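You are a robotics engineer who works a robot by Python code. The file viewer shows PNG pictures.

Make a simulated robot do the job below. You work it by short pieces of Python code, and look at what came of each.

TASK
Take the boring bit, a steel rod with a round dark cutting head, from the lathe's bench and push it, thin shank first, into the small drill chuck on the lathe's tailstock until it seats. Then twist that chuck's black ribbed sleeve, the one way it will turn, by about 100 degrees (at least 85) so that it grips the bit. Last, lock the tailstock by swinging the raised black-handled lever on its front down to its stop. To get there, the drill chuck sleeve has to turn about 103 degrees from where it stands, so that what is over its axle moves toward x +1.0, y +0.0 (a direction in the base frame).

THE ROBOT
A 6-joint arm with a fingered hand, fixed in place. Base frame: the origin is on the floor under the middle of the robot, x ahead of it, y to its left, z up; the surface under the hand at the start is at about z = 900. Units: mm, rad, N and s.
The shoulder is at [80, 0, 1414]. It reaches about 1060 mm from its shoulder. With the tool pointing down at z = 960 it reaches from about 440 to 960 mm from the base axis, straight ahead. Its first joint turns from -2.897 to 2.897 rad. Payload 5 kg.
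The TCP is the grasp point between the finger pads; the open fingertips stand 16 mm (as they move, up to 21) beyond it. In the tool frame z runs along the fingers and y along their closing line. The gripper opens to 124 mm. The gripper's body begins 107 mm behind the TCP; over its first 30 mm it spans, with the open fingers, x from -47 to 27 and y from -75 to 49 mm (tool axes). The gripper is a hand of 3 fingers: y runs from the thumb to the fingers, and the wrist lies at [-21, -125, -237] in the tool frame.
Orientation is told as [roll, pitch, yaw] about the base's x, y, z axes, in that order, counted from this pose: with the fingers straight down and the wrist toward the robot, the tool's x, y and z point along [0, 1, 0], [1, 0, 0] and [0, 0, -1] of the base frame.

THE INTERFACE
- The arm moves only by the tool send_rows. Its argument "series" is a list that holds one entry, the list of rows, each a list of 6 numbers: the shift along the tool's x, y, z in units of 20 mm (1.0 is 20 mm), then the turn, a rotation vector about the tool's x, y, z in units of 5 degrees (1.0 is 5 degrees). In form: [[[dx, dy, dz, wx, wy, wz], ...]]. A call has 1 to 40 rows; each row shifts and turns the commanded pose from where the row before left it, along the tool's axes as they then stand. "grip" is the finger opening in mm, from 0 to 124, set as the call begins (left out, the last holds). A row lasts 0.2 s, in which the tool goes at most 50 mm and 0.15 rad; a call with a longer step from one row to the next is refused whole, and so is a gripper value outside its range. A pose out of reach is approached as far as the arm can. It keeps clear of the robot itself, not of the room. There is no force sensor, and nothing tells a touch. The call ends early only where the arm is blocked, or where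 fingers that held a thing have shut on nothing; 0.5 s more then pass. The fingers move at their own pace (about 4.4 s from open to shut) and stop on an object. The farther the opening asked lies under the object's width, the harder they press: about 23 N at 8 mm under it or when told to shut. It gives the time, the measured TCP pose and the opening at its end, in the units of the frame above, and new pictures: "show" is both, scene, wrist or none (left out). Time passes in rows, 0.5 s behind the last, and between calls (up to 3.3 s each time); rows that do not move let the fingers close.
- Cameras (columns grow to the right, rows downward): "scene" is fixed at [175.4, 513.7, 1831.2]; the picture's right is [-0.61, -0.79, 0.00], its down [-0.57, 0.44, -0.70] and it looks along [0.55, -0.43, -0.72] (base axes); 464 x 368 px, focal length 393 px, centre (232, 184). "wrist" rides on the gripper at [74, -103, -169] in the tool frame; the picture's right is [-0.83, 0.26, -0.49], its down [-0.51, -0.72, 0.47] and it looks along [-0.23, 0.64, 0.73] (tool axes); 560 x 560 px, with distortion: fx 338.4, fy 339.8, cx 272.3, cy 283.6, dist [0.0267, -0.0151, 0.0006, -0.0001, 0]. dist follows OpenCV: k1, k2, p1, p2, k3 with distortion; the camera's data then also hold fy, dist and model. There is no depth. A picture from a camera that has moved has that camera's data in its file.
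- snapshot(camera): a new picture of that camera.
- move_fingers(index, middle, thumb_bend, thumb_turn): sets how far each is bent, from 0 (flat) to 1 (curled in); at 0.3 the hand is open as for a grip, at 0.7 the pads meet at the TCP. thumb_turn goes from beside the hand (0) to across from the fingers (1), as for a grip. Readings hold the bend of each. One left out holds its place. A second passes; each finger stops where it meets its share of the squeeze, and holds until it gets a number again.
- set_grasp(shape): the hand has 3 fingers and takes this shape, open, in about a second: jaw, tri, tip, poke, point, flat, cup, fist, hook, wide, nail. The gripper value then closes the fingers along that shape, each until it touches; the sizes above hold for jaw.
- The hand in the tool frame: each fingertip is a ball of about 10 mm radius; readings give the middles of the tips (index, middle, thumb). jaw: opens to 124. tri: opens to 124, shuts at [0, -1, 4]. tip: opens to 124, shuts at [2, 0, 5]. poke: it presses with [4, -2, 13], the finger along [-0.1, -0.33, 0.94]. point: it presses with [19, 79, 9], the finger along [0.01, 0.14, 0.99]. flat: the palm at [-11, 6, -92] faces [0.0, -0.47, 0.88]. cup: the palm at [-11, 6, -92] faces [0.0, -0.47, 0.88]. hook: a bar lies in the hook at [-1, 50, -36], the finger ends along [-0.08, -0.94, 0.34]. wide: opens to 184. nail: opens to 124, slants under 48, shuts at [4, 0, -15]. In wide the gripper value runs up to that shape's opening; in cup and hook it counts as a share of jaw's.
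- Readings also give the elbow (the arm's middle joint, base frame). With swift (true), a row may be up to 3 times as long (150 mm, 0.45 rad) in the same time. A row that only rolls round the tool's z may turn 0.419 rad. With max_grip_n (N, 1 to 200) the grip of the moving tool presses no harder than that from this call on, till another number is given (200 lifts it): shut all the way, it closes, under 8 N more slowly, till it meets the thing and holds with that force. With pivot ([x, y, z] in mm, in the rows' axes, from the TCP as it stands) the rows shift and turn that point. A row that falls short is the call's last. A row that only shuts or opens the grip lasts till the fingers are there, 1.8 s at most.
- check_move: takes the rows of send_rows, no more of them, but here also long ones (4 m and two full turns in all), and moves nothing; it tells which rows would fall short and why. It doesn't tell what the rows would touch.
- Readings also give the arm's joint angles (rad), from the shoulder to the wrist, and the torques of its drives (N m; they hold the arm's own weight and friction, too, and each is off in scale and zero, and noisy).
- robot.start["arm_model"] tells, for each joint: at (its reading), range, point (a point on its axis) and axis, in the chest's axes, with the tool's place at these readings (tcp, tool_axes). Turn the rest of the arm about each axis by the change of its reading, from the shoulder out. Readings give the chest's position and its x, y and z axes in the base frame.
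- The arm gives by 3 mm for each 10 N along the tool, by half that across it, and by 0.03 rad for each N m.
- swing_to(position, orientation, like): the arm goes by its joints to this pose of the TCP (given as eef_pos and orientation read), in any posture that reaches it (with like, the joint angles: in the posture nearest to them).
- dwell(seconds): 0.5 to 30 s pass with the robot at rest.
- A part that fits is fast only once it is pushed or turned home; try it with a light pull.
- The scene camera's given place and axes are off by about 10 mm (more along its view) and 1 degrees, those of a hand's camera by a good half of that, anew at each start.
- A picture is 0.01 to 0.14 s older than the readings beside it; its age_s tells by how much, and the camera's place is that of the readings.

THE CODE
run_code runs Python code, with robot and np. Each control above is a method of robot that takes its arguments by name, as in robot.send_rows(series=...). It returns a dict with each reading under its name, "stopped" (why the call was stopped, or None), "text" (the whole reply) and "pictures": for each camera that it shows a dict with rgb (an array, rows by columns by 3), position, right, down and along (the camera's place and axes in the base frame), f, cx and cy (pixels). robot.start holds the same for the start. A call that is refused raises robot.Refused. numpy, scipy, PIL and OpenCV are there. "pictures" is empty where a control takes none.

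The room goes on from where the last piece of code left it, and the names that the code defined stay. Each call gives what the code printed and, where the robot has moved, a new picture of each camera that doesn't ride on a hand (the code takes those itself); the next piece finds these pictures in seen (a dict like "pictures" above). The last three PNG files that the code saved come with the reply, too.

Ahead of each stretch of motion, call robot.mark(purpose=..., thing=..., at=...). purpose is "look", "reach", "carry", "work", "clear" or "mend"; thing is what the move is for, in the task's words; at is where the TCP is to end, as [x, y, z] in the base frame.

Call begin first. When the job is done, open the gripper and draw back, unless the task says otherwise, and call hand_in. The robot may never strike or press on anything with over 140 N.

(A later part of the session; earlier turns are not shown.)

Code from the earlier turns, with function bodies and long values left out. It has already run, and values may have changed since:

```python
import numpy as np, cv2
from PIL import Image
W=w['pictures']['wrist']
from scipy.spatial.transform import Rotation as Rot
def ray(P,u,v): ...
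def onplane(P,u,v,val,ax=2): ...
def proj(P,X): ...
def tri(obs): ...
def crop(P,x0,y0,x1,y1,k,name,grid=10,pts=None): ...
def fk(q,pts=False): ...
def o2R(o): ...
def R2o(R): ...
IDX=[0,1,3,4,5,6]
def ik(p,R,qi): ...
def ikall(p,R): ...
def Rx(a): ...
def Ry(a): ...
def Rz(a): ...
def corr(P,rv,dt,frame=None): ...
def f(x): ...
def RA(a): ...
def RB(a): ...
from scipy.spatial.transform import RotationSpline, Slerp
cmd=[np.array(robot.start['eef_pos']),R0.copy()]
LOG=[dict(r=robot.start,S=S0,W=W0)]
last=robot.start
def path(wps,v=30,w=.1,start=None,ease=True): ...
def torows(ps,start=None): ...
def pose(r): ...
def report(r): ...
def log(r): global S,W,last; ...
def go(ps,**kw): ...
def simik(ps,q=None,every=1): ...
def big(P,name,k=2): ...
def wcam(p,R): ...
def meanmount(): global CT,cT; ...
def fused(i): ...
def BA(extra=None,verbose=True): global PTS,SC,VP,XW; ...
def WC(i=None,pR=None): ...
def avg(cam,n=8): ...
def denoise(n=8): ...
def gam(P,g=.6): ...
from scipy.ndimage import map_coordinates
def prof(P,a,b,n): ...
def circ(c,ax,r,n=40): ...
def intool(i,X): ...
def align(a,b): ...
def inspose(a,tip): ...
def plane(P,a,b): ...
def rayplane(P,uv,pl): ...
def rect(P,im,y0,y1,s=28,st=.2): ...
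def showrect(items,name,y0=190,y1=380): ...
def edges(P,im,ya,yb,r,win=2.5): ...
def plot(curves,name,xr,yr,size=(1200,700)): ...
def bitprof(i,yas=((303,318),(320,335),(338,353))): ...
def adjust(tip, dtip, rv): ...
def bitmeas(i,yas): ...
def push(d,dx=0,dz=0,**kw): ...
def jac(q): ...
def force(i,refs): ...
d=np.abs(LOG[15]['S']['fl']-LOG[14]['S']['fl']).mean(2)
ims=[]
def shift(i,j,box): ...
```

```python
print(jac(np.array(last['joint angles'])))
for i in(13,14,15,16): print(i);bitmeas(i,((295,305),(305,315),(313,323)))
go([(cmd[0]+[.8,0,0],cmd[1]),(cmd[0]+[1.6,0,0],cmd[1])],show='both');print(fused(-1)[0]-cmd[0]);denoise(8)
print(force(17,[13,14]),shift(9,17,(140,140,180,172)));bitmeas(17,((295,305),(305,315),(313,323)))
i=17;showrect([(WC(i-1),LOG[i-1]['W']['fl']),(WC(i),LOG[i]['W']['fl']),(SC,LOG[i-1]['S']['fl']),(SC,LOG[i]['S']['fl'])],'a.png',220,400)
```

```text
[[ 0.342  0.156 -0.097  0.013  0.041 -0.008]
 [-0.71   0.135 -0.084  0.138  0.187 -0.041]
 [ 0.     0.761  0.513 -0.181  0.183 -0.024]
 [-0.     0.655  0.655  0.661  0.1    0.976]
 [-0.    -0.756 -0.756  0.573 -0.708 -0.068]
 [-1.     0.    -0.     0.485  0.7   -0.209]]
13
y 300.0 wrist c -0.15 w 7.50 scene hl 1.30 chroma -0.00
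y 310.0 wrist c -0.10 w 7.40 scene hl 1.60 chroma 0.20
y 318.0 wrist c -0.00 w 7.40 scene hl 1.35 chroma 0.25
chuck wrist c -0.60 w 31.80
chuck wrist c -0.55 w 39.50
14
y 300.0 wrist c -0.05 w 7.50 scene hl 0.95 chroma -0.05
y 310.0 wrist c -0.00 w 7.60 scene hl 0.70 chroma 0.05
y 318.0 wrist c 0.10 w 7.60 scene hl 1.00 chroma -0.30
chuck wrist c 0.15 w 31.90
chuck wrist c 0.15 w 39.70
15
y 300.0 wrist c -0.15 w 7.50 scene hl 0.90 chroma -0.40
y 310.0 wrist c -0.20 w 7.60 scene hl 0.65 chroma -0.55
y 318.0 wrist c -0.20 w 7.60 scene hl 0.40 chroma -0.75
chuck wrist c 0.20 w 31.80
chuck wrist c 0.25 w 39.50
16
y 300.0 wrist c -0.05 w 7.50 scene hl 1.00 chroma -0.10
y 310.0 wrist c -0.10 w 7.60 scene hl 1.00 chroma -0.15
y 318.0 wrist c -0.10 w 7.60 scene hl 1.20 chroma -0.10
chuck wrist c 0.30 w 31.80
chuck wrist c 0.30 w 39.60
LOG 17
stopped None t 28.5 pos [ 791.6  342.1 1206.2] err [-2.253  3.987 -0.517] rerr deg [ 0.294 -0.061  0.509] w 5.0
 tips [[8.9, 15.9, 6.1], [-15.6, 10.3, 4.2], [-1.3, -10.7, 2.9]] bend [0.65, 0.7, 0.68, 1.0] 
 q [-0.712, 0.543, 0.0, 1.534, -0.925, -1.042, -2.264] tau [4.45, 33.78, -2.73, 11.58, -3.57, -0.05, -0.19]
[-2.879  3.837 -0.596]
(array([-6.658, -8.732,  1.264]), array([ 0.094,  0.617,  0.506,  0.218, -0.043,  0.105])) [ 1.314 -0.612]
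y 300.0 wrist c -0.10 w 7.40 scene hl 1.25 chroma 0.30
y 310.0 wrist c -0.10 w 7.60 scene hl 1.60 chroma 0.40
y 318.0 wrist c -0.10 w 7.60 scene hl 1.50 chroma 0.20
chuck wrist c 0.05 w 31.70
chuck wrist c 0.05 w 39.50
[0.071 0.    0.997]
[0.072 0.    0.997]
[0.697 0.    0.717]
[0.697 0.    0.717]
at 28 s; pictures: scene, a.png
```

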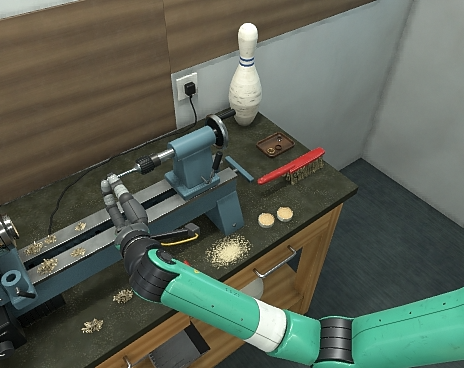

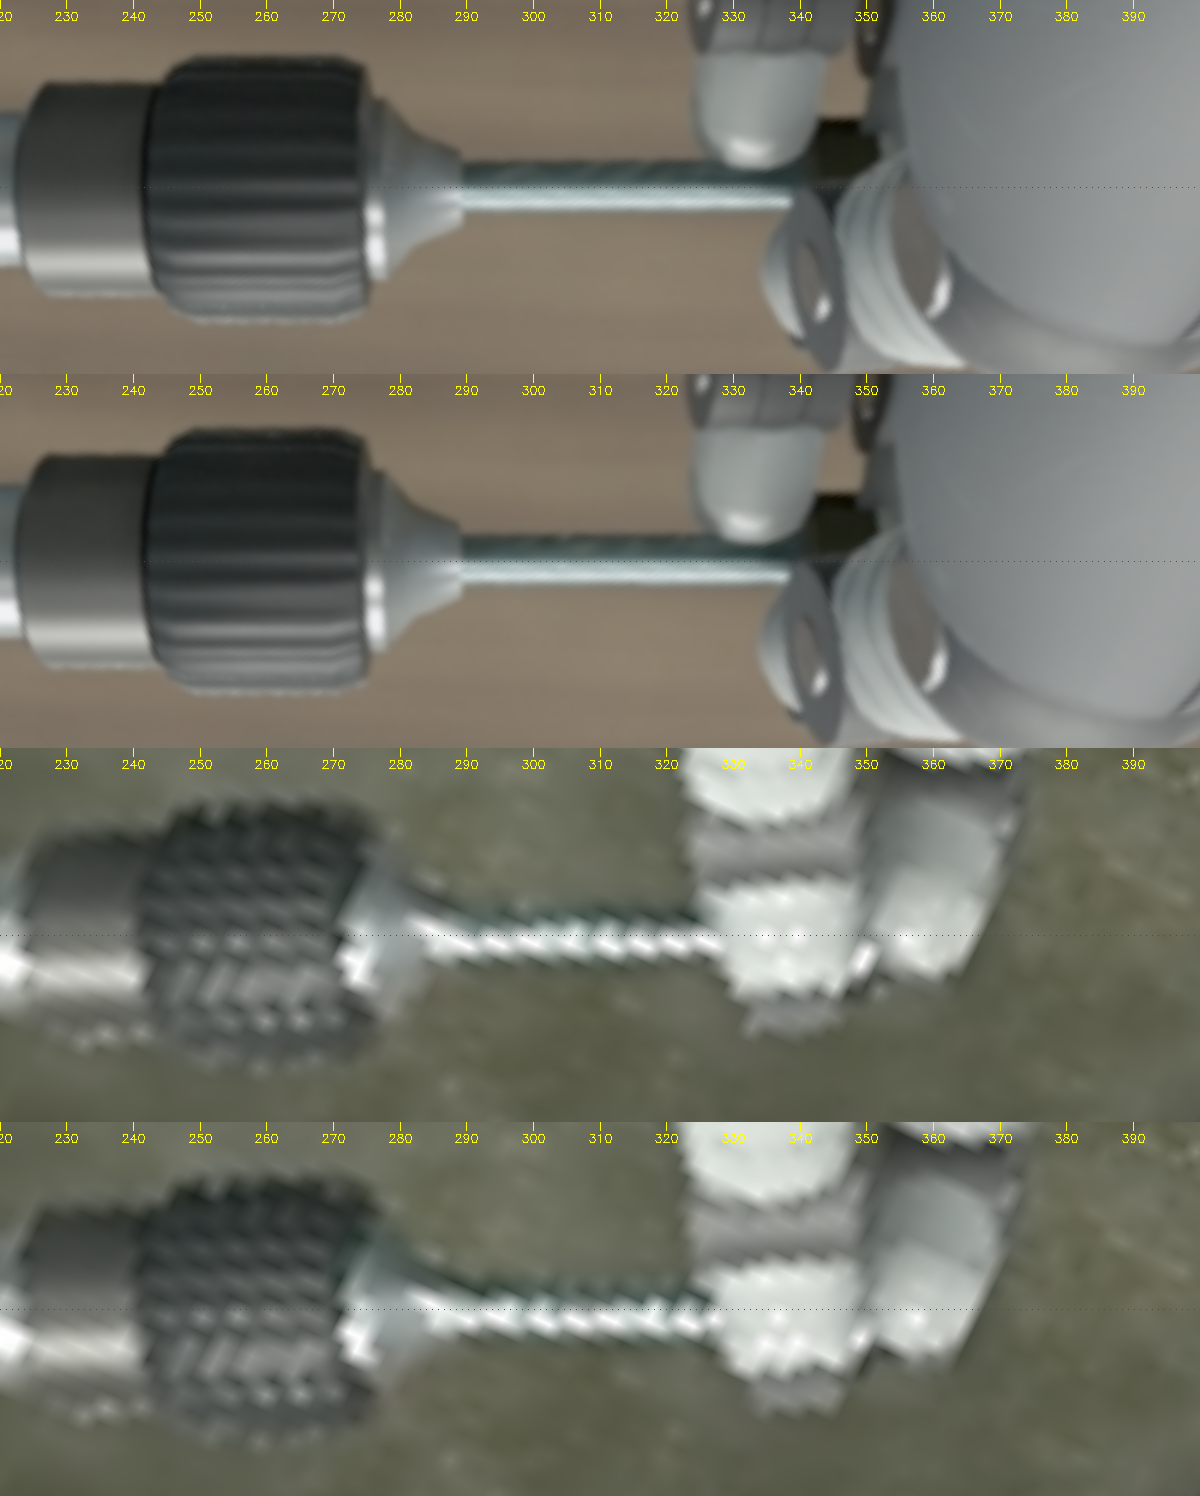

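```python
SL=np.array([800.,260.,1205.2])
def spose(a,y=264.2,back=0):
    R=RA(a);return np.array([SL[0],y,SL[2]])-R[:,2]*(2+back),R
c0=cmd[0].copy();Rc=cmd[1].copy()
PC=[(c0+np.array([-.4,1.1,0])*k,Rc) for k in(1,2,3)]
st=[PC[-1][0],Rc]
bk=np.array([-.93,0,-.37])
PC+=[(st[0]+bk*d,Rc) for d in(1,4,12,24,38)]
st=list(PC[-1])
pa,Ra=spose(4,back=42)
Rm=Rz(-10)@Ry(-10)@Rx(-90)@RA(0)
print(Rm, Rot.from_matrix(Rm@Rc.T).as_rotvec(),Rot.from_matrix(Ra@Rm.T).as_rotvec())
Rq=Slerp([0,1],Rot.from_matrix([Rc,Rm]))(.45).as_matrix();Rq2=Slerp([0,1],Rot.from_matrix([Rm,Ra]))(.55).as_matrix()
PF=path([((728,330,1190),Rq),((716,306,1196),Rm),((728,280,1204),Rq2),(pa,Ra)],v=25,w=.135,start=st)
q=simik(PC+PF)
for a,b in PF[::3]:
    T=np.array([[9,48,5],[-16,48,5],[0,-48,3],[74,-103,-169]])@b.T+a;print(T.round(0).ravel())
print(robot.check_move(series=[torows(PC+PF)])['text'])
simik([spose(a) for a in range(4,118,6)],q)
```

```text
[[ 0.171  0.174  0.97 ]
 [-0.03   0.985 -0.171]
 [-0.985  0.     0.174]] [ 1.438 -0.009  0.41 ] [1.586 0.054 0.219]
0 [ 793.  339. 1207.] [-170.   65.    4.] [-0.71  0.55  0.    1.53 -0.93 -1.04 -2.26] 0.0 wrist [ 529.  385. 1221.]
1 [ 793.  340. 1207.] [-170.   65.    4.] [-0.71  0.55  0.    1.53 -0.93 -1.04 -2.26] 0.0 wrist [ 528.  386. 1221.]
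2 [ 793.  341. 1207.] [-170.   65.    4.] [-0.71  0.55  0.    1.52 -0.94 -1.04 -2.26] 0.0 wrist [ 528.  387. 1221.]
3 [ 792.  341. 1206.] [-170.   65.    4.] [-0.71  0.55  0.    1.53 -0.94 -1.05 -2.26] 0.0 wrist [ 527.  387. 1221.]
4 [ 789.  341. 1205.] [-170.   65.    4.] [-0.72  0.54  0.    1.53 -0.94 -1.05 -2.26] 0.0 wrist [ 524.  387. 1220.]
5 [ 781.  341. 1202.] [-170.   65.    4.] [-0.73  0.52  0.    1.55 -0.94 -1.06 -2.25] 0.0 wrist [ 517.  387. 1217.]
6 [ 770.  341. 1198.] [-170.   65.    4.] [-0.74  0.5   0.    1.58 -0.95 -1.07 -2.25] 0.0 wrist [ 506.  387. 1213.]
7 [ 757.  341. 1193.] [-170.   65.    4.] [-0.75  0.47  0.    1.61 -0.96 -1.08 -2.24] 0.0 wrist [ 493.  387. 1207.]
8 [ 754.  340. 1192.] [-162.   64.   12.] [-0.75  0.46  0.    1.64 -0.93 -1.07 -2.22] 0.0 wrist [ 488.  380. 1210.]
9 [ 747.  339. 1191.] [-146.   62.   28.] [-0.74  0.43  0.    1.7  -0.85 -1.04 -2.15] 0.0 wrist [ 481.  366. 1213.]
10 [ 741.  336. 1191.] [-134.   57.   40.] [-0.73  0.4   0.    1.75 -0.78 -1.   -2.09] 0.0 wrist [ 474.  351. 1215.]
11 [ 735.  334. 1190.] [-125.   52.   50.] [-0.71  0.37  0.    1.8  -0.7  -0.96 -2.03] 0.0 wrist [ 467.  336. 1215.]
12 [ 730.  331. 1190.] [-119.   46.   57.] [-0.7   0.34  0.    1.85 -0.63 -0.91 -1.96] 0.0 wrist [ 462.  320. 1214.]
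13 [ 726.  328. 1190.] [-114.   40.   63.] [-0.68  0.31  0.    1.89 -0.55 -0.85 -1.9 ] 0.0 wrist [ 459.  304. 1212.]
14 [ 722.  325. 1191.] [-110.   33.   67.] [-0.65  0.28  0.    1.92 -0.48 -0.79 -1.84] 0.0 wrist [ 457.  287. 1208.]
15 [ 720.  321. 1192.] [-107.   26.   71.] [-0.62  0.25  0.    1.94 -0.39 -0.72 -1.78] 0.0 wrist [ 456.  271. 1203.]
16 [ 718.  317. 1193.] [-104.   19.   74.] [-0.6   0.22  0.    1.96 -0.31 -0.64 -1.73] 0.0 wrist [ 456.  255. 1197.]
17 [ 717.  313. 1194.] [-102.   12.   77.] [-0.57  0.2   0.    1.97 -0.23 -0.56 -1.67] 0.0 wrist [ 457.  242. 1189.]
18 [ 716.  309. 1195.] [-101.    4.   79.] [-0.55  0.18  0.    1.97 -0.16 -0.48 -1.61] 0.0 wrist [ 459.  230. 1181.]
19 [ 716.  304. 1197.] [-99.  -3.  81.] [-0.53  0.17  0.    1.96 -0.11 -0.4  -1.53] 0.0 wrist [ 461.  221. 1172.]
20 [ 716.  300. 1198.] [-98. -10.  82.] [-0.51  0.15  0.    1.95 -0.09 -0.32 -1.43] 0.0 wrist [ 464.  215. 1163.]
21 [ 717.  296. 1199.] [-97. -18.  83.] [-0.5   0.15  0.    1.94 -0.11 -0.23 -1.28] 0.0 wrist [ 466.  211. 1154.]
22 [ 719.  292. 1200.] [-95. -25.  83.] [-0.49  0.14  0.    1.92 -0.25 -0.16 -1.02] 0.0 wrist [ 469.  209. 1146.]
23 [ 721.  288. 1202.] [-94. -33.  83.] [-0.49  0.14  0.    1.9  -0.67 -0.1  -0.49] 0.0 wrist [ 472.  209. 1138.]
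24 [ 724.  284. 1203.] [-92. -41.  83.] [-0.49  0.14  0.    1.87 -1.45 -0.1   0.42] 0.0 wrist [ 475.  210. 1130.]
25 [ 727.  280. 1204.] [-91. -48.  83.] [-0.49  0.15  0.    1.84 -1.94 -0.15  1.03] 0.0 wrist [ 480.  213. 1124.]
26 [ 732.  277. 1205.] [-88. -56.  82.] [-0.49  0.16  0.    1.82 -2.13 -0.21  1.34] 0.0 wrist [ 484.  217. 1117.]
27 [ 736.  274. 1206.] [-86. -63.  81.] [-0.49  0.17  0.    1.78 -2.2  -0.28  1.53] 0.0 wrist [ 490.  221. 1112.]
28 [ 742.  271. 1206.] [-82. -71.  78.] [-0.5   0.18  0.    1.75 -2.22 -0.35  1.67] 0.0 wrist [ 496.  226. 1107.]
29 [ 747.  268. 1207.] [-73. -78.  71.] [-0.5   0.2   0.    1.72 -2.21 -0.42  1.79] 0.0 wrist [ 502.  233. 1103.]
30 [ 753.  266. 1208.] [-45. -85.  44.] [-0.51  0.22  0.    1.69 -2.18 -0.49  1.89] 0.0 wrist [ 508.  239. 1101.]
31 [ 756.  264. 1208.] [  0. -86.  -0.] [-0.51  0.23  0.    1.67 -2.16 -0.52  1.93] 0.0 wrist [ 510.  243. 1100.]
[ 778.  335. 1150.  780.  360. 1153.  736.  336. 1237.  552.  279. 1205.]
[ 759.  348. 1150.  759.  370. 1162.  719.  311. 1229.  542.  252. 1174.]
[ 744.  356. 1159.  741.  371. 1179.  710.  287. 1218.  539.  233. 1140.]
[ 734.  356. 1177.  730.  362. 1200.  709.  267. 1204.  544.  227. 1108.]
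[ 730.  347. 1198.  725.  343. 1223.  713.  253. 1190.  549.  239. 1084.]
[ 732.  332. 1221.  729.  318. 1242.  719.  247. 1176.  554.  267. 1074.]
[ 741.  311. 1239.  739.  290. 1253.  731.  250. 1165.  562.  299. 1081.]
[ 756.  286. 1252.  755.  262. 1257.  747.  259. 1160.  574.  328. 1102.]
every row is in reach
fingertips at the last pose, as now bent (base frame): [[762.0, 273.0, 1224.0], [760.0, 248.0, 1219.0], [758.0, 263.0, 1198.0]]
0 [ 798.  264. 1205.] [  0. -86.   0.] [-0.47  0.32  0.    1.54 -2.25 -0.52  2.05] 0.0 wrist [ 552.  243. 1097.]
1 [ 798.  264. 1206.] [  0. -80.   0.] [-0.48  0.31  0.    1.63 -1.91 -0.45  1.71] 0.0 wrist [ 542.  243. 1124.]
2 [ 798.  264. 1206.] [  0. -74.   0.] [-0.49  0.31  0.    1.7  -1.51 -0.46  1.32] 0.0 wrist [ 535.  243. 1151.]
3 [ 798.  264. 1206.] [  0. -68.   0.] [-0.49  0.33  0.    1.75 -1.18 -0.52  0.99] 0.0 wrist [ 531.  243. 1179.]
4 [ 798.  264. 1206.] [  0. -62.   0.] [-0.49  0.36  0.    1.8  -0.93 -0.62  0.75] 0.0 wrist [ 530.  243. 1207.]
5 [ 798.  264. 1206.] [  0. -56.   0.] [-0.49  0.39  0.    1.83 -0.77 -0.75  0.59] 0.0 wrist [ 532.  243. 1236.]
6 [ 798.  264. 1206.] [  0. -50.   0.] [-0.49  0.44  0.    1.84 -0.65 -0.88  0.48] 0.0 wrist [ 536.  243. 1264.]
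7 [ 799.  264. 1207.] [  0. -44.   0.] [-0.48  0.49  0.    1.84 -0.57 -1.02  0.41] 0.0 wrist [ 544.  243. 1291.]
8 [ 799.  264. 1207.] [  0. -38.   0.] [-0.47  0.54  0.    1.83 -0.5  -1.15  0.35] 0.0 wrist [ 554.  243. 1317.]
9 [ 799.  264. 1207.] [  0. -32.   0.] [-0.46  0.61  0.    1.8  -0.45 -1.28  0.32] 0.0 wrist [ 567.  243. 1342.]
10 [ 799.  264. 1207.] [  0. -26.   0.] [-0.45  0.67  0.    1.76 -0.4  -1.39  0.29] 0.0 wrist [ 583.  243. 1366.]
11 [ 799.  264. 1207.] [  0. -20.   0.] [-0.44  0.73  0.    1.71 -0.36 -1.5   0.28] 0.0 wrist [ 601.  243. 1388.]
12 [ 800.  264. 1207.] [  0. -14.   0.] [-0.42  0.8   0.    1.64 -0.32 -1.59  0.27] 0.0 wrist [ 621.  243. 1407.]
13 [ 800.  264. 1207.] [ 0. -8.  0.] [-0.41  0.86  0.    1.56 -0.29 -1.68  0.26] 0.0 wrist [ 643.  243. 1425.]
14 [ 800.  264. 1207.] [ 0. -2.  0.] [-0.39  0.93  0.    1.47 -0.25 -1.75  0.27] 0.0 wrist [ 667.  243. 1440.]
15 [ 800.  264. 1207.] [0. 4. 0.] [-0.38  1.    0.    1.36 -0.21 -1.81  0.27] 0.0 wrist [ 692.  243. 1453.]
16 [ 800.  264. 1207.] [ 0. 10.  0.] [-0.36  1.06  0.    1.24 -0.17 -1.85  0.28] 0.0 wrist [ 719.  243. 1463.]
17 [ 801.  264. 1207.] [ 0. 16.  0.] [-0.35  1.14  0.    1.09 -0.13 -1.88  0.29] 0.0 wrist [ 746.  243. 1470.]
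18 [ 801.  264. 1207.] [ 0. 22.  0.] [-0.34  1.22  0.    0.92 -0.09 -1.89  0.3 ] 0.0 wrist [ 774.  243. 1474.]
at 28 s; pictures: scene
```

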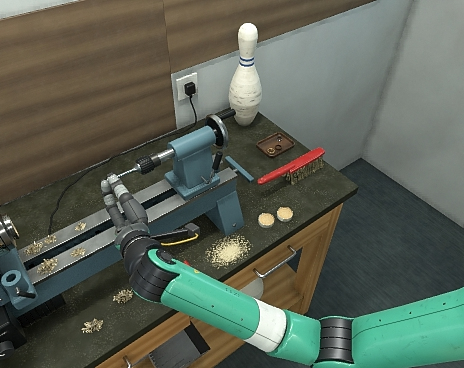

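```python
qa=ik(*PC[-1],last['joint angles'])[0];qb=ik(pa,Ra,q)[0]
wp=[]
for s_,pp in((.25,(733,328,1191)),(.5,(724,303,1196)),(.75,(733,278,1203))):
    wp.append((pp,fk(qa+(qb-qa)*s_)[1]))
PF=path(wp+[(pa,Ra)],v=25,w=.135,start=st)
simik(PF,qa,2);print(len(PF),np.linalg.norm(np.array(torows(PF,st))[:,3:],axis=1).max()*np.radians(5))
c=robot.check_move(series=[torows(PC+PF)])['text'];print(c)
robot.mark(purpose='clear',thing='boring bit',at=[float(v) for v in PC[-1][0]])
go(PC,grip=70,show='both');denoise(8)
i=18;bitmeas(18,((295,305),(305,315),(320,335)));print(shift(9,18,(140,140,180,172)))
showrect([(WC(i-1),LOG[i-1]['W']['fl']),(WC(i),LOG[i]['W']['fl']),(SC,LOG[i-1]['S']['fl']),(SC,LOG[i]['S']['fl'])],'a.png',220,400)
```

```text
0 [ 755.  341. 1192.] [-163.   63.    9.] [-0.76  0.47  0.    1.6  -0.99 -1.06 -2.16] 0.0 wrist [ 491.  389. 1203.]
2 [ 747.  338. 1192.] [-142.   53.   24.] [-0.78  0.47  0.    1.56 -1.12 -1.02 -1.81] 0.0 wrist [ 486.  401. 1188.]
4 [ 740.  334. 1191.] [-128.   42.   31.] [-0.8   0.48  0.    1.52 -1.25 -1.02 -1.46] 0.0 wrist [ 484.  414. 1177.]
6 [ 734.  329. 1191.] [-118.   29.   34.] [-0.81  0.48  0.    1.48 -1.36 -1.03 -1.14] 0.0 wrist [ 482.  423. 1171.]
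8 [ 729.  322. 1192.] [-111.   16.   37.] [-0.81  0.48  0.    1.48 -1.45 -1.02 -0.83] 0.0 wrist [ 481.  423. 1165.]
10 [ 726.  315. 1193.] [-105.    2.   40.] [-0.81  0.46  0.    1.49 -1.54 -0.99 -0.52] 0.0 wrist [ 479.  416. 1159.]
12 [ 724.  306. 1195.] [-100.  -12.   42.] [-0.79  0.43  0.    1.52 -1.62 -0.96 -0.22] 0.0 wrist [ 476.  402. 1152.]
14 [ 724.  297. 1198.] [-95. -26.  46.] [-0.77  0.39  0.    1.56 -1.71 -0.91  0.09] 0.0 wrist [ 475.  383. 1143.]
16 [ 727.  288. 1200.] [-91. -39.  49.] [-0.74  0.35  0.    1.6  -1.78 -0.85  0.41] 0.0 wrist [ 476.  361. 1135.]
18 [ 731.  281. 1202.] [-86. -52.  53.] [-0.7   0.31  0.    1.64 -1.85 -0.79  0.73] 0.0 wrist [ 478.  335. 1127.]
20 [ 737.  274. 1204.] [-79. -64.  56.] [-0.65  0.27  0.    1.67 -1.9  -0.7   1.05] 0.0 wrist [ 483.  307. 1121.]
22 [ 745.  269. 1206.] [-68. -75.  56.] [-0.59  0.24  0.    1.69 -1.97 -0.61  1.39] 0.0 wrist [ 492.  277. 1114.]
24 [ 754.  265. 1208.] [-32. -85.  29.] [-0.53  0.23  0.    1.68 -2.11 -0.53  1.81] 0.0 wrist [ 506.  249. 1104.]
25 [ 756.  264. 1208.] [ -0. -86.   0.] [-0.51  0.23  0.    1.67 -2.16 -0.52  1.93] 0.0 wrist [ 510.  243. 1100.]
26 0.13294232874811224
every row is in reach
fingertips at the last pose, as now bent (base frame): [[762.0, 273.0, 1224.0], [760.0, 248.0, 1218.0], [757.0, 263.0, 1198.0]]
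LOG 18
stopped None t 30.5 pos [ 756.   340.9 1193.6] err [-1.313 -0.513  0.943] rerr deg [ 0.143 -0.016  0.018] w 70.0
 tips [[9.3, 44.7, 4.6], [-14.2, 44.3, 4.9], [-0.1, -46.0, 4.2]] bend [0.47, 0.47, 0.47, 1.0] 
 q [-0.752, 0.473, 0.0, 1.613, -0.958, -1.082, -2.248] tau [-0.87, 32.82, -2.91, 9.9, -1.61, 1.41, -0.21]
y 300.0 wrist c -0.90 w 7.20 scene hl 0.90 chroma -0.40
y 310.0 wrist c -1.25 w 7.10 scene hl 0.55 chroma -0.60
y 327.5 wrist c -1.95 w 7.30 scene hl -0.00 chroma -4.55
chuck wrist c -0.20 w 32.20
chuck wrist c -0.15 w 39.90
[ 1.418 -0.659]
[0.072 0.    0.997]
[0.008 0.    1.   ]
[0.697 0.    0.717]
[0.697 0.    0.717]
at 30 s; pictures: scene, a.png
```

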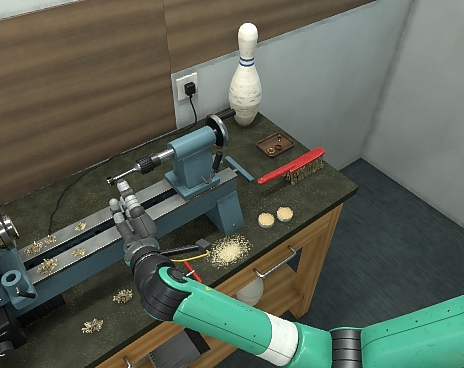

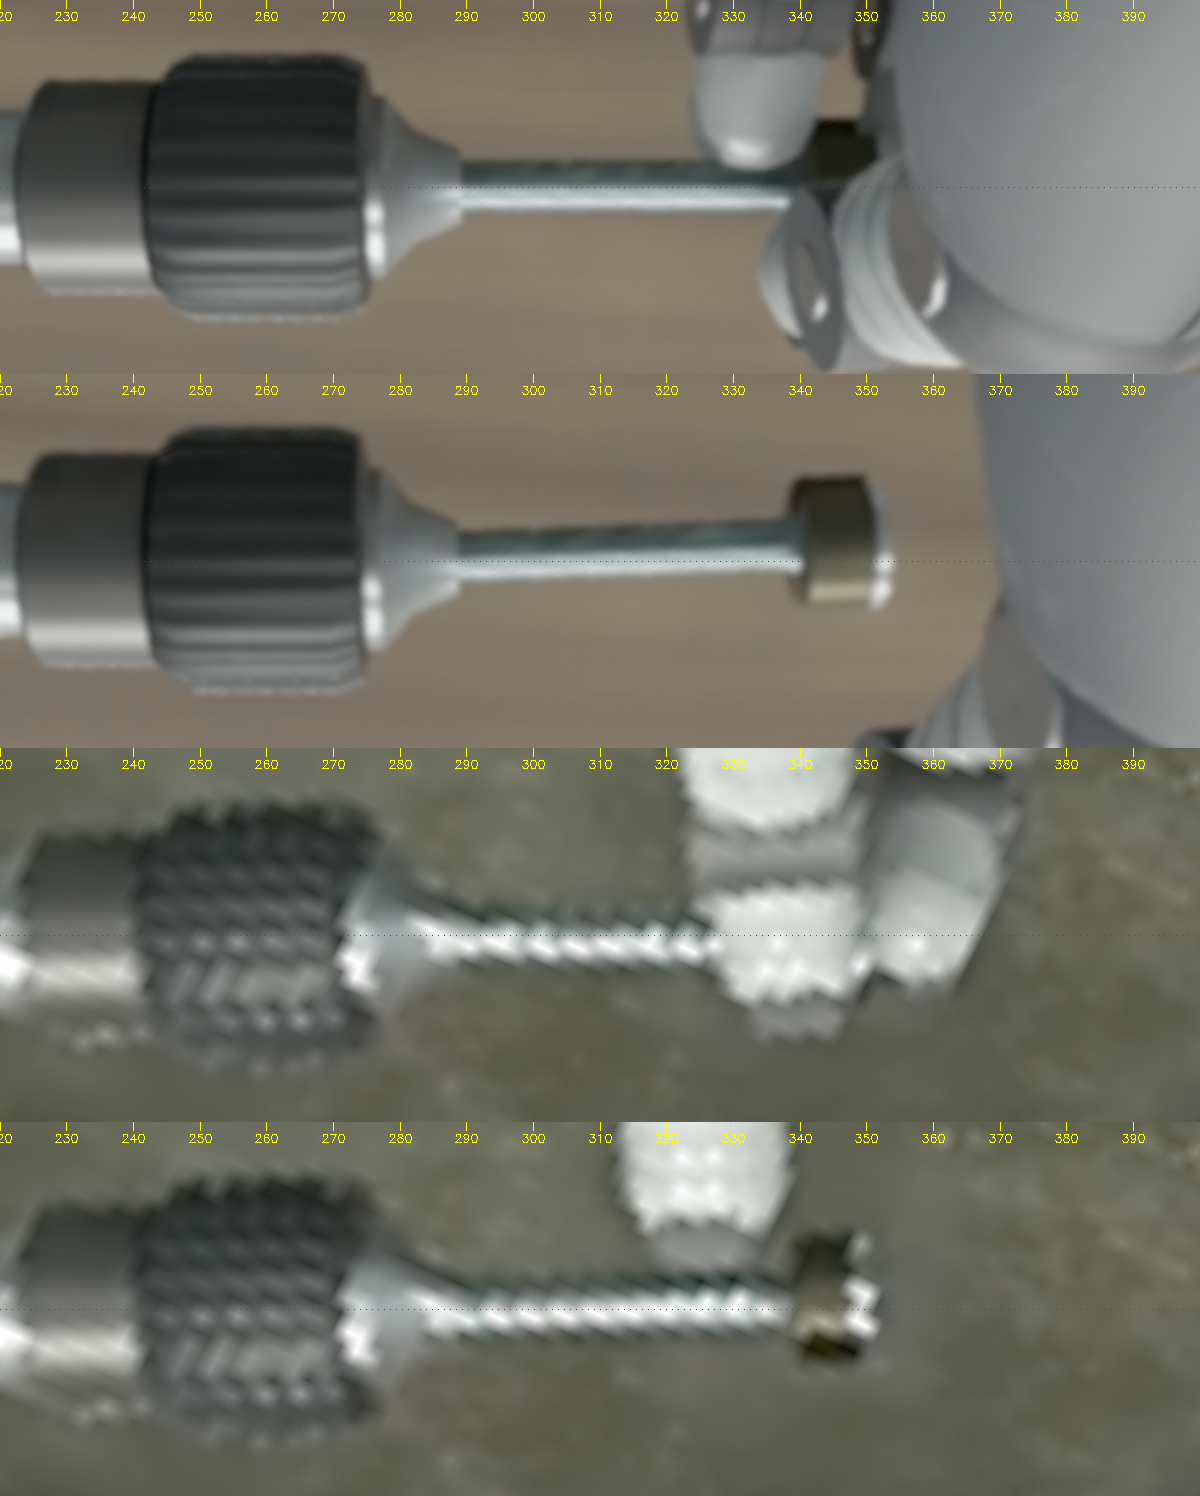

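```python
robot.mark(purpose='reach',thing='drill chuck sleeve',at=[798,263,1205])
go(PF,show='both',max_grip_n=200);print(fused(-1)[0]-cmd[0]);denoise(8)
i=19;showrect([(WC(i),LOG[i]['W']['fl']),(SC,LOG[i-1]['S']['fl']),(SC,LOG[i]['S']['fl'])],'a.png',220,400);big(gam(W,.8),'w.png')
```

```text
LOG 19
stopped None t 36.2 pos [ 754.4  264.3 1208.2] err [-1.707  0.1   -0.069] rerr deg [-0.138 -0.061  0.177] w 70.0
 tips [[8.4, 43.7, 5.1], [-14.2, 44.3, 4.9], [-0.1, -46.0, 4.2]] bend [0.48, 0.47, 0.47, 1.0] 
 q [-0.513, 0.225, 0.0, 1.677, -2.168, -0.515, 1.937] tau [1.03, 27.34, -2.82, 10.51, -0.49, -0.81, -0.1]
[-2.287 -0.316  0.133]
[-0.359  0.     0.934]
[0.697 0.    0.717]
[0.697 0.    0.717]
at 36 s; pictures: scene, a.png, w.png
```

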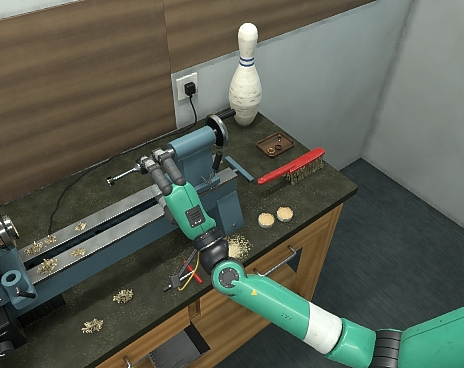

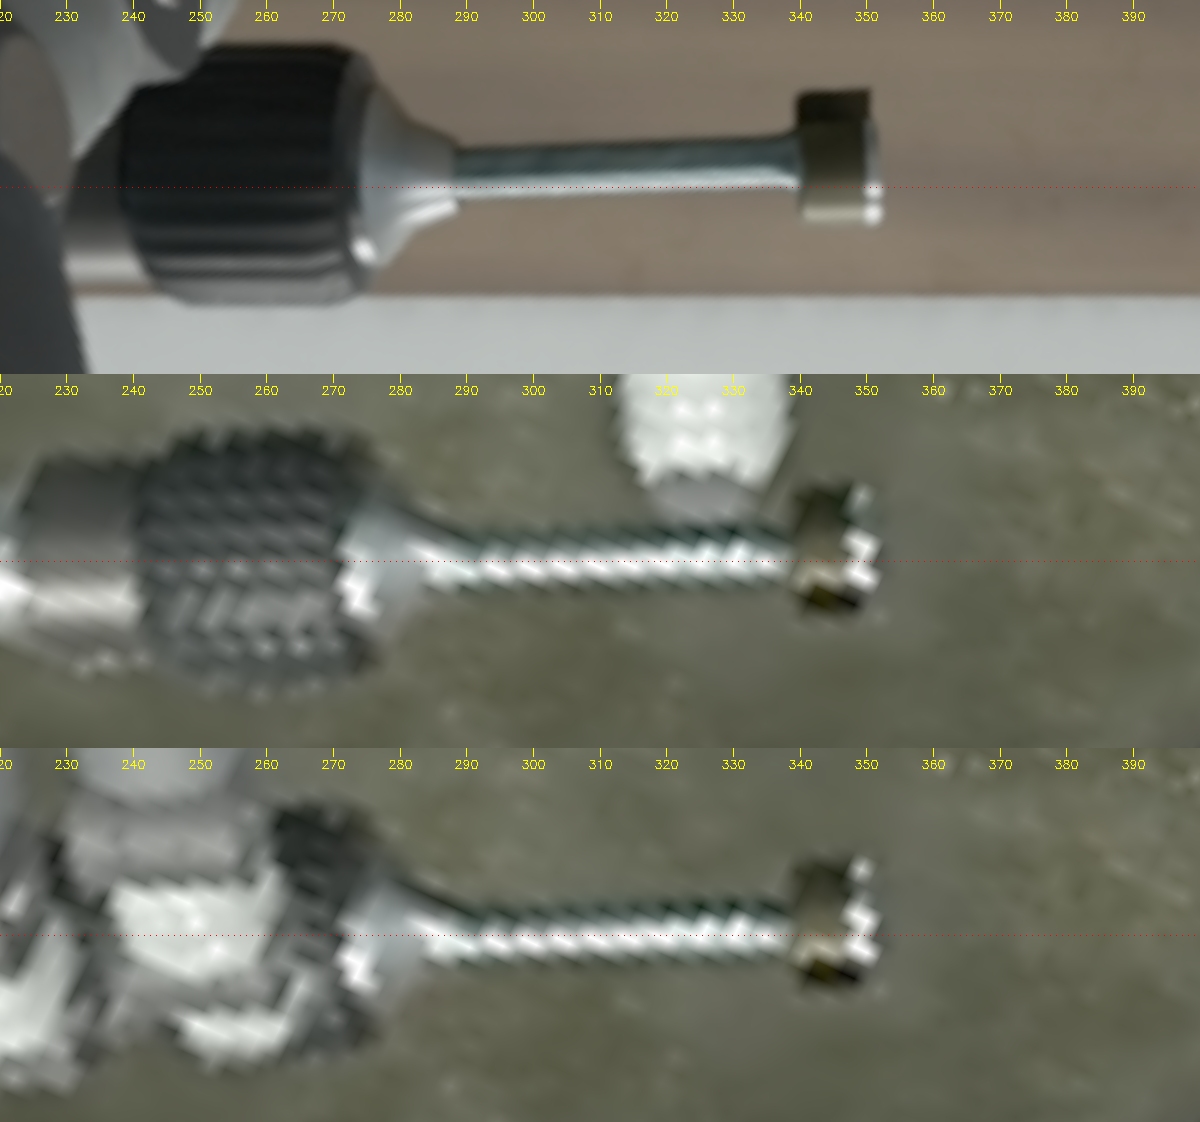

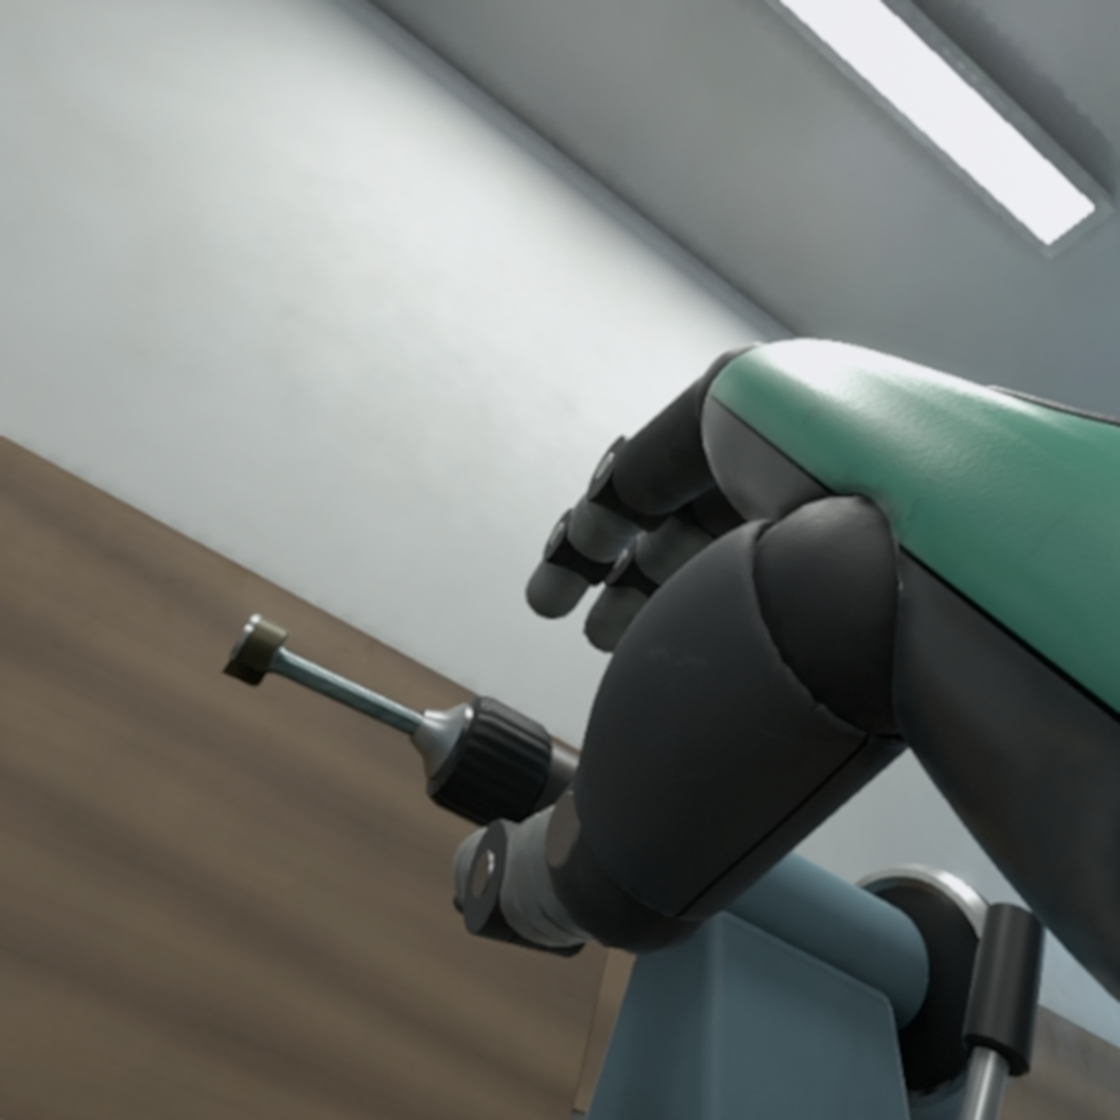

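```python
SL=np.array([802.3,258.7,1204.5])
t=spose(4,y=262.8)
go(path([t],v=14),grip=50,show='both');print(fused(-1)[0]-cmd[0]);denoise(8)
i=20;showrect([(WC(i),LOG[i]['W']['fl']),(SC,LOG[i]['S']['fl'])],'a.png',220,400);crop(gam(W),110,240,350,460,5,'w.png')
```

```text
LOG 20
stopped None t 37.7 pos [ 799.1  263.5 1204.5] err [-1.205  0.7   -0.14 ] rerr deg [-0.122 -0.29   0.062] w 50.1
 tips [[8.2, 35.0, 4.9], [-16.8, 34.3, 5.2], [0.4, -36.1, 4.2]] bend [0.54, 0.54, 0.54, 1.0] 
 q [-0.469, 0.319, 0.0, 1.534, -2.271, -0.515, 2.068] tau [1.79, 27.79, -2.58, 11.5, -0.71, -0.84, -0.02]
[-1.361 -0.164  0.108]
[-0.452  0.     0.892]
[0.697 0.    0.717]
at 38 s; pictures: scene, a.png, w.png
```

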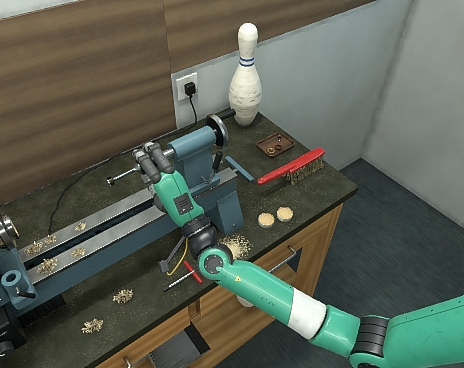

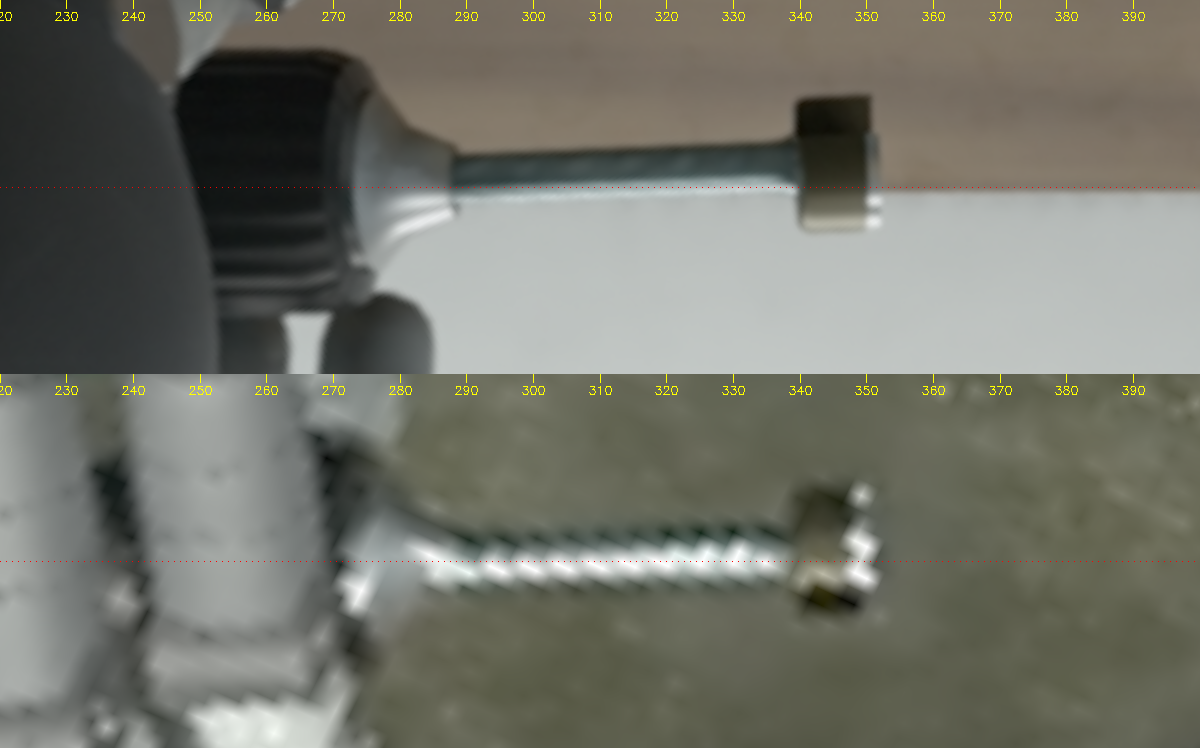

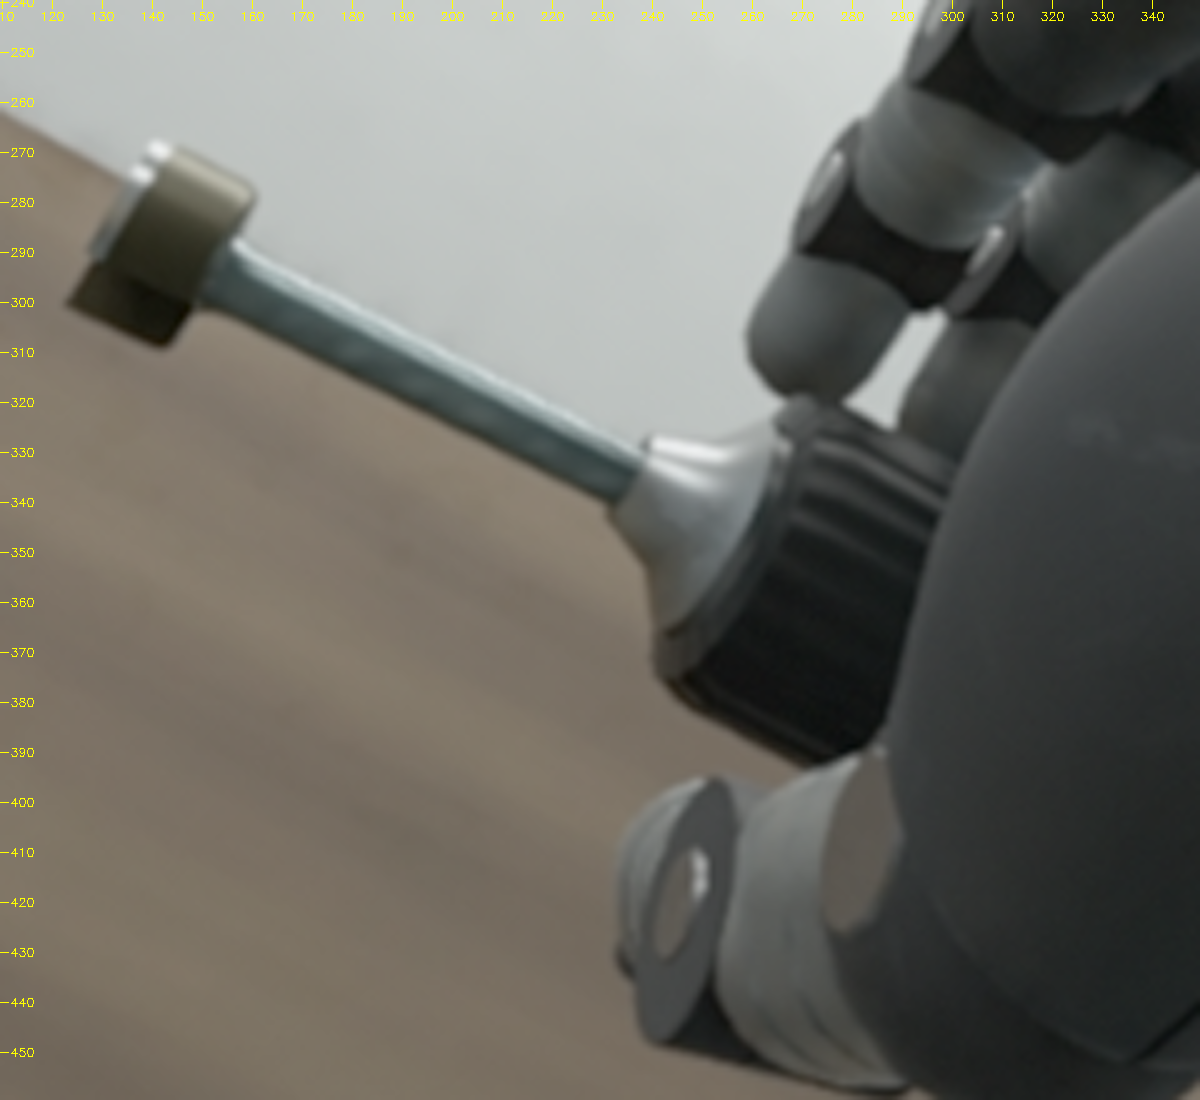

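```python
go([(cmd[0].copy(),cmd[1])]*3,grip=0,show='both');print(fused(-1)[0]-cmd[0]);denoise(8)
crop(gam(W),110,240,350,460,5,'w.png')
print(force(21,[19,20]))
PT_=[spose(a,y=262.8) for a in np.arange(8,117,6)]
print(robot.check_move(series=[torows(PT_)])['text'])
```

```text
LOG 21
stopped None t 39.3 pos [ 799.3  263.5 1204.5] err [-1.005  0.7   -0.14 ] rerr deg [-0.185 -0.063  0.121] w 33.3
 tips [[7.7, 25.6, 5.0], [-15.7, 26.2, 5.0], [0.0, -26.8, 3.4]] bend [0.6, 0.6, 0.59, 1.0] 
 q [-0.469, 0.319, 0.0, 1.534, -2.271, -0.513, 2.068] tau [0.07, 26.57, -2.83, 11.02, -0.4, -0.75, -0.31]
[-1.156  0.05  -0.056]
(array([-3.004,  0.246, -1.105]), array([ 0.373, -0.383, -0.227, -0.232,  0.017,  0.276]))
every row is in reach
fingertips at the last pose, as now bent (base frame): [[823.0, 271.0, 1191.0], [823.0, 247.0, 1191.0], [776.0, 263.0, 1216.0]]
at 39 s; pictures: scene, w.png
```

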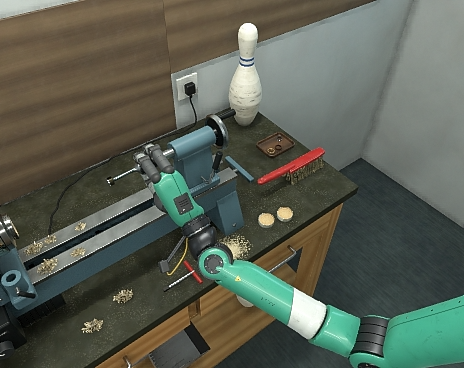

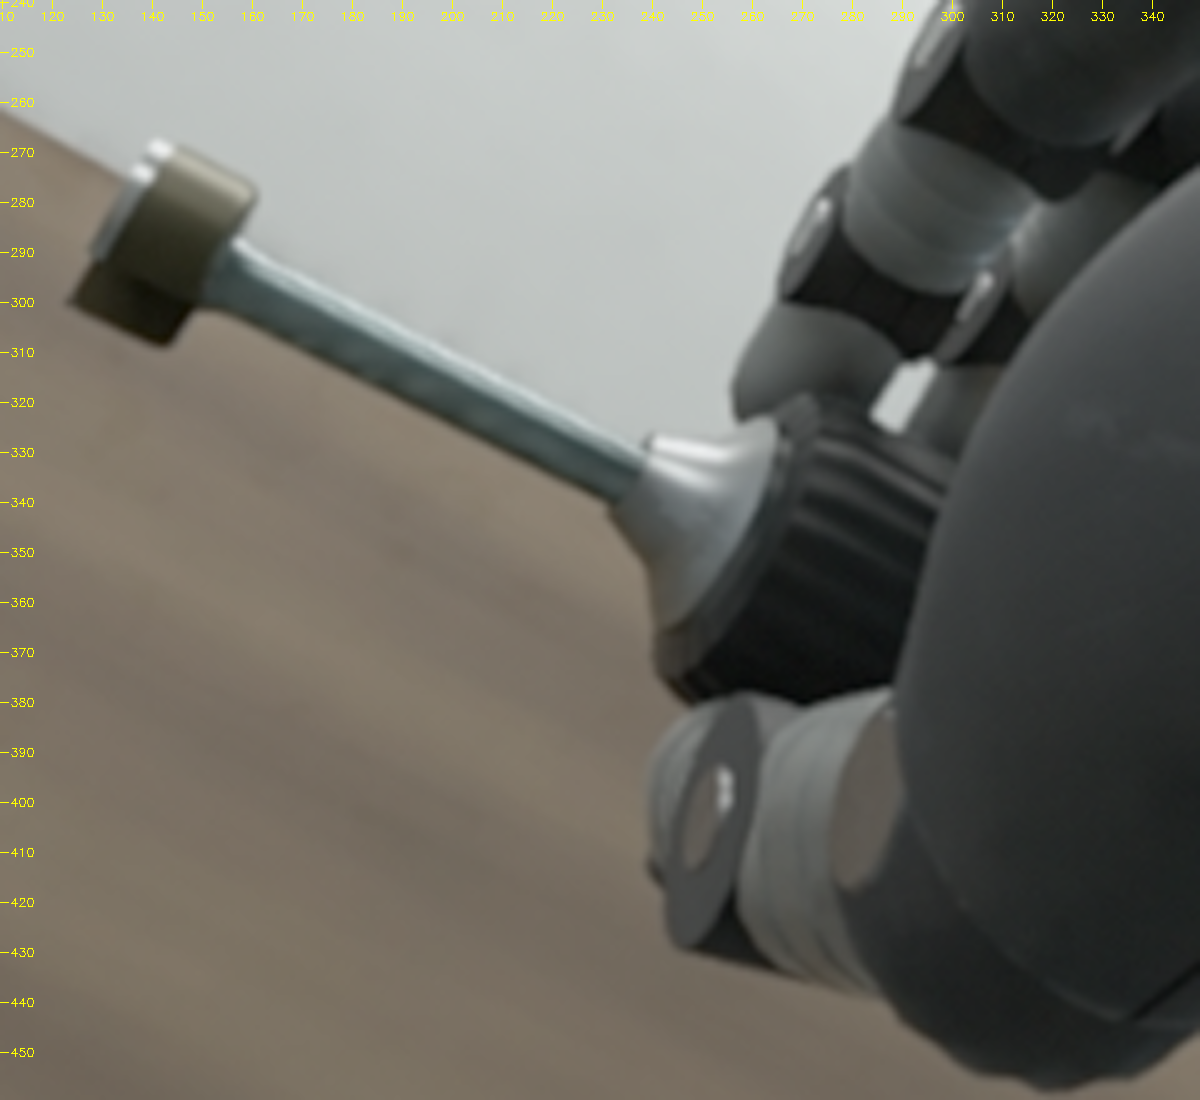

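```python
from scipy.ndimage import gaussian_filter1d as gf
p21,R21=fused(21);axT=R21.T@(np.array([801.,262,1204.5])-p21);print(axT)
def ribs(i,ax=None):
    ax=axT if ax is None else ax
    P=WC(i,pR=(np.zeros(3),np.eye(3)));ph=np.arange(-50,60,.25);xs=np.arange(-4,6,.5)
    X=np.array([[ax+[x,19.3*np.sin(np.radians(f)),-19.3*np.cos(np.radians(f))] for x in xs] for f in ph-31]).reshape(-1,3)
    uv=proj(P,X);v=map_coordinates(LOG[i]['W']['fl'].mean(2),[uv[:,1],uv[:,0]],order=3).reshape(len(ph),-1).mean(1)
    l=np.log(v+5);return ph,l-gf(l,30)
def twist(a0,a1,step=5):
    n=int(np.ceil(abs(a1-a0)/step));w=np.r_[.5,np.ones(n-1),.5];aa=a0+(a1-a0)*np.cumsum(w)/w.sum()
    go([spose(a,y=262.8) for a in aa],show='both');print(fused(-1)[0]-cmd[0]);denoise(12)
def ribplot(idx):
    plot([(ribs(i)[0]/5,ribs(i)[1]+.5*k) for k,i in enumerate(idx)],'b.png',(-10,12),(-.5,.5*len(idx)))
    ims=[]
    for i in idx[-4:]:
        crop(gam(LOG[i]['W'],.5),110,255,320,405,4,'t0.png');ims.append(np.array(Image.open('t0.png')))
    while len(ims)<4: ims.append(ims[0]*0)
    Image.fromarray(np.vstack([np.hstack(ims[:2]),np.hstack(ims[2:])])).save('t0.png')
robot.mark(purpose='work',thing='drill chuck sleeve',at=[float(v) for v in spose(107,262.8)[0]])
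twist(4,26);ribplot([20,21,22])
```

```text
[-0.854  0.039  1.851]
LOG 22
stopped None t 40.8 pos [ 800.3  262.8 1205.5] err [-0.202  0.     0.123] rerr deg [-0.075 -0.343 -0.04 ] w 32.2
 tips [[8.1, 25.2, 4.7], [-14.2, 26.0, 3.9], [0.0, -26.8, 3.4]] bend [0.6, 0.6, 0.59, 1.0] 
 q [-0.49, 0.347, 0.0, 1.777, -1.012, -0.576, 0.824] tau [0.45, 27.43, -2.36, 11.23, -0.54, 1.14, -0.14]
[-0.601 -0.453  0.187]
at 41 s; pictures: scene, b.png, t0.png
```

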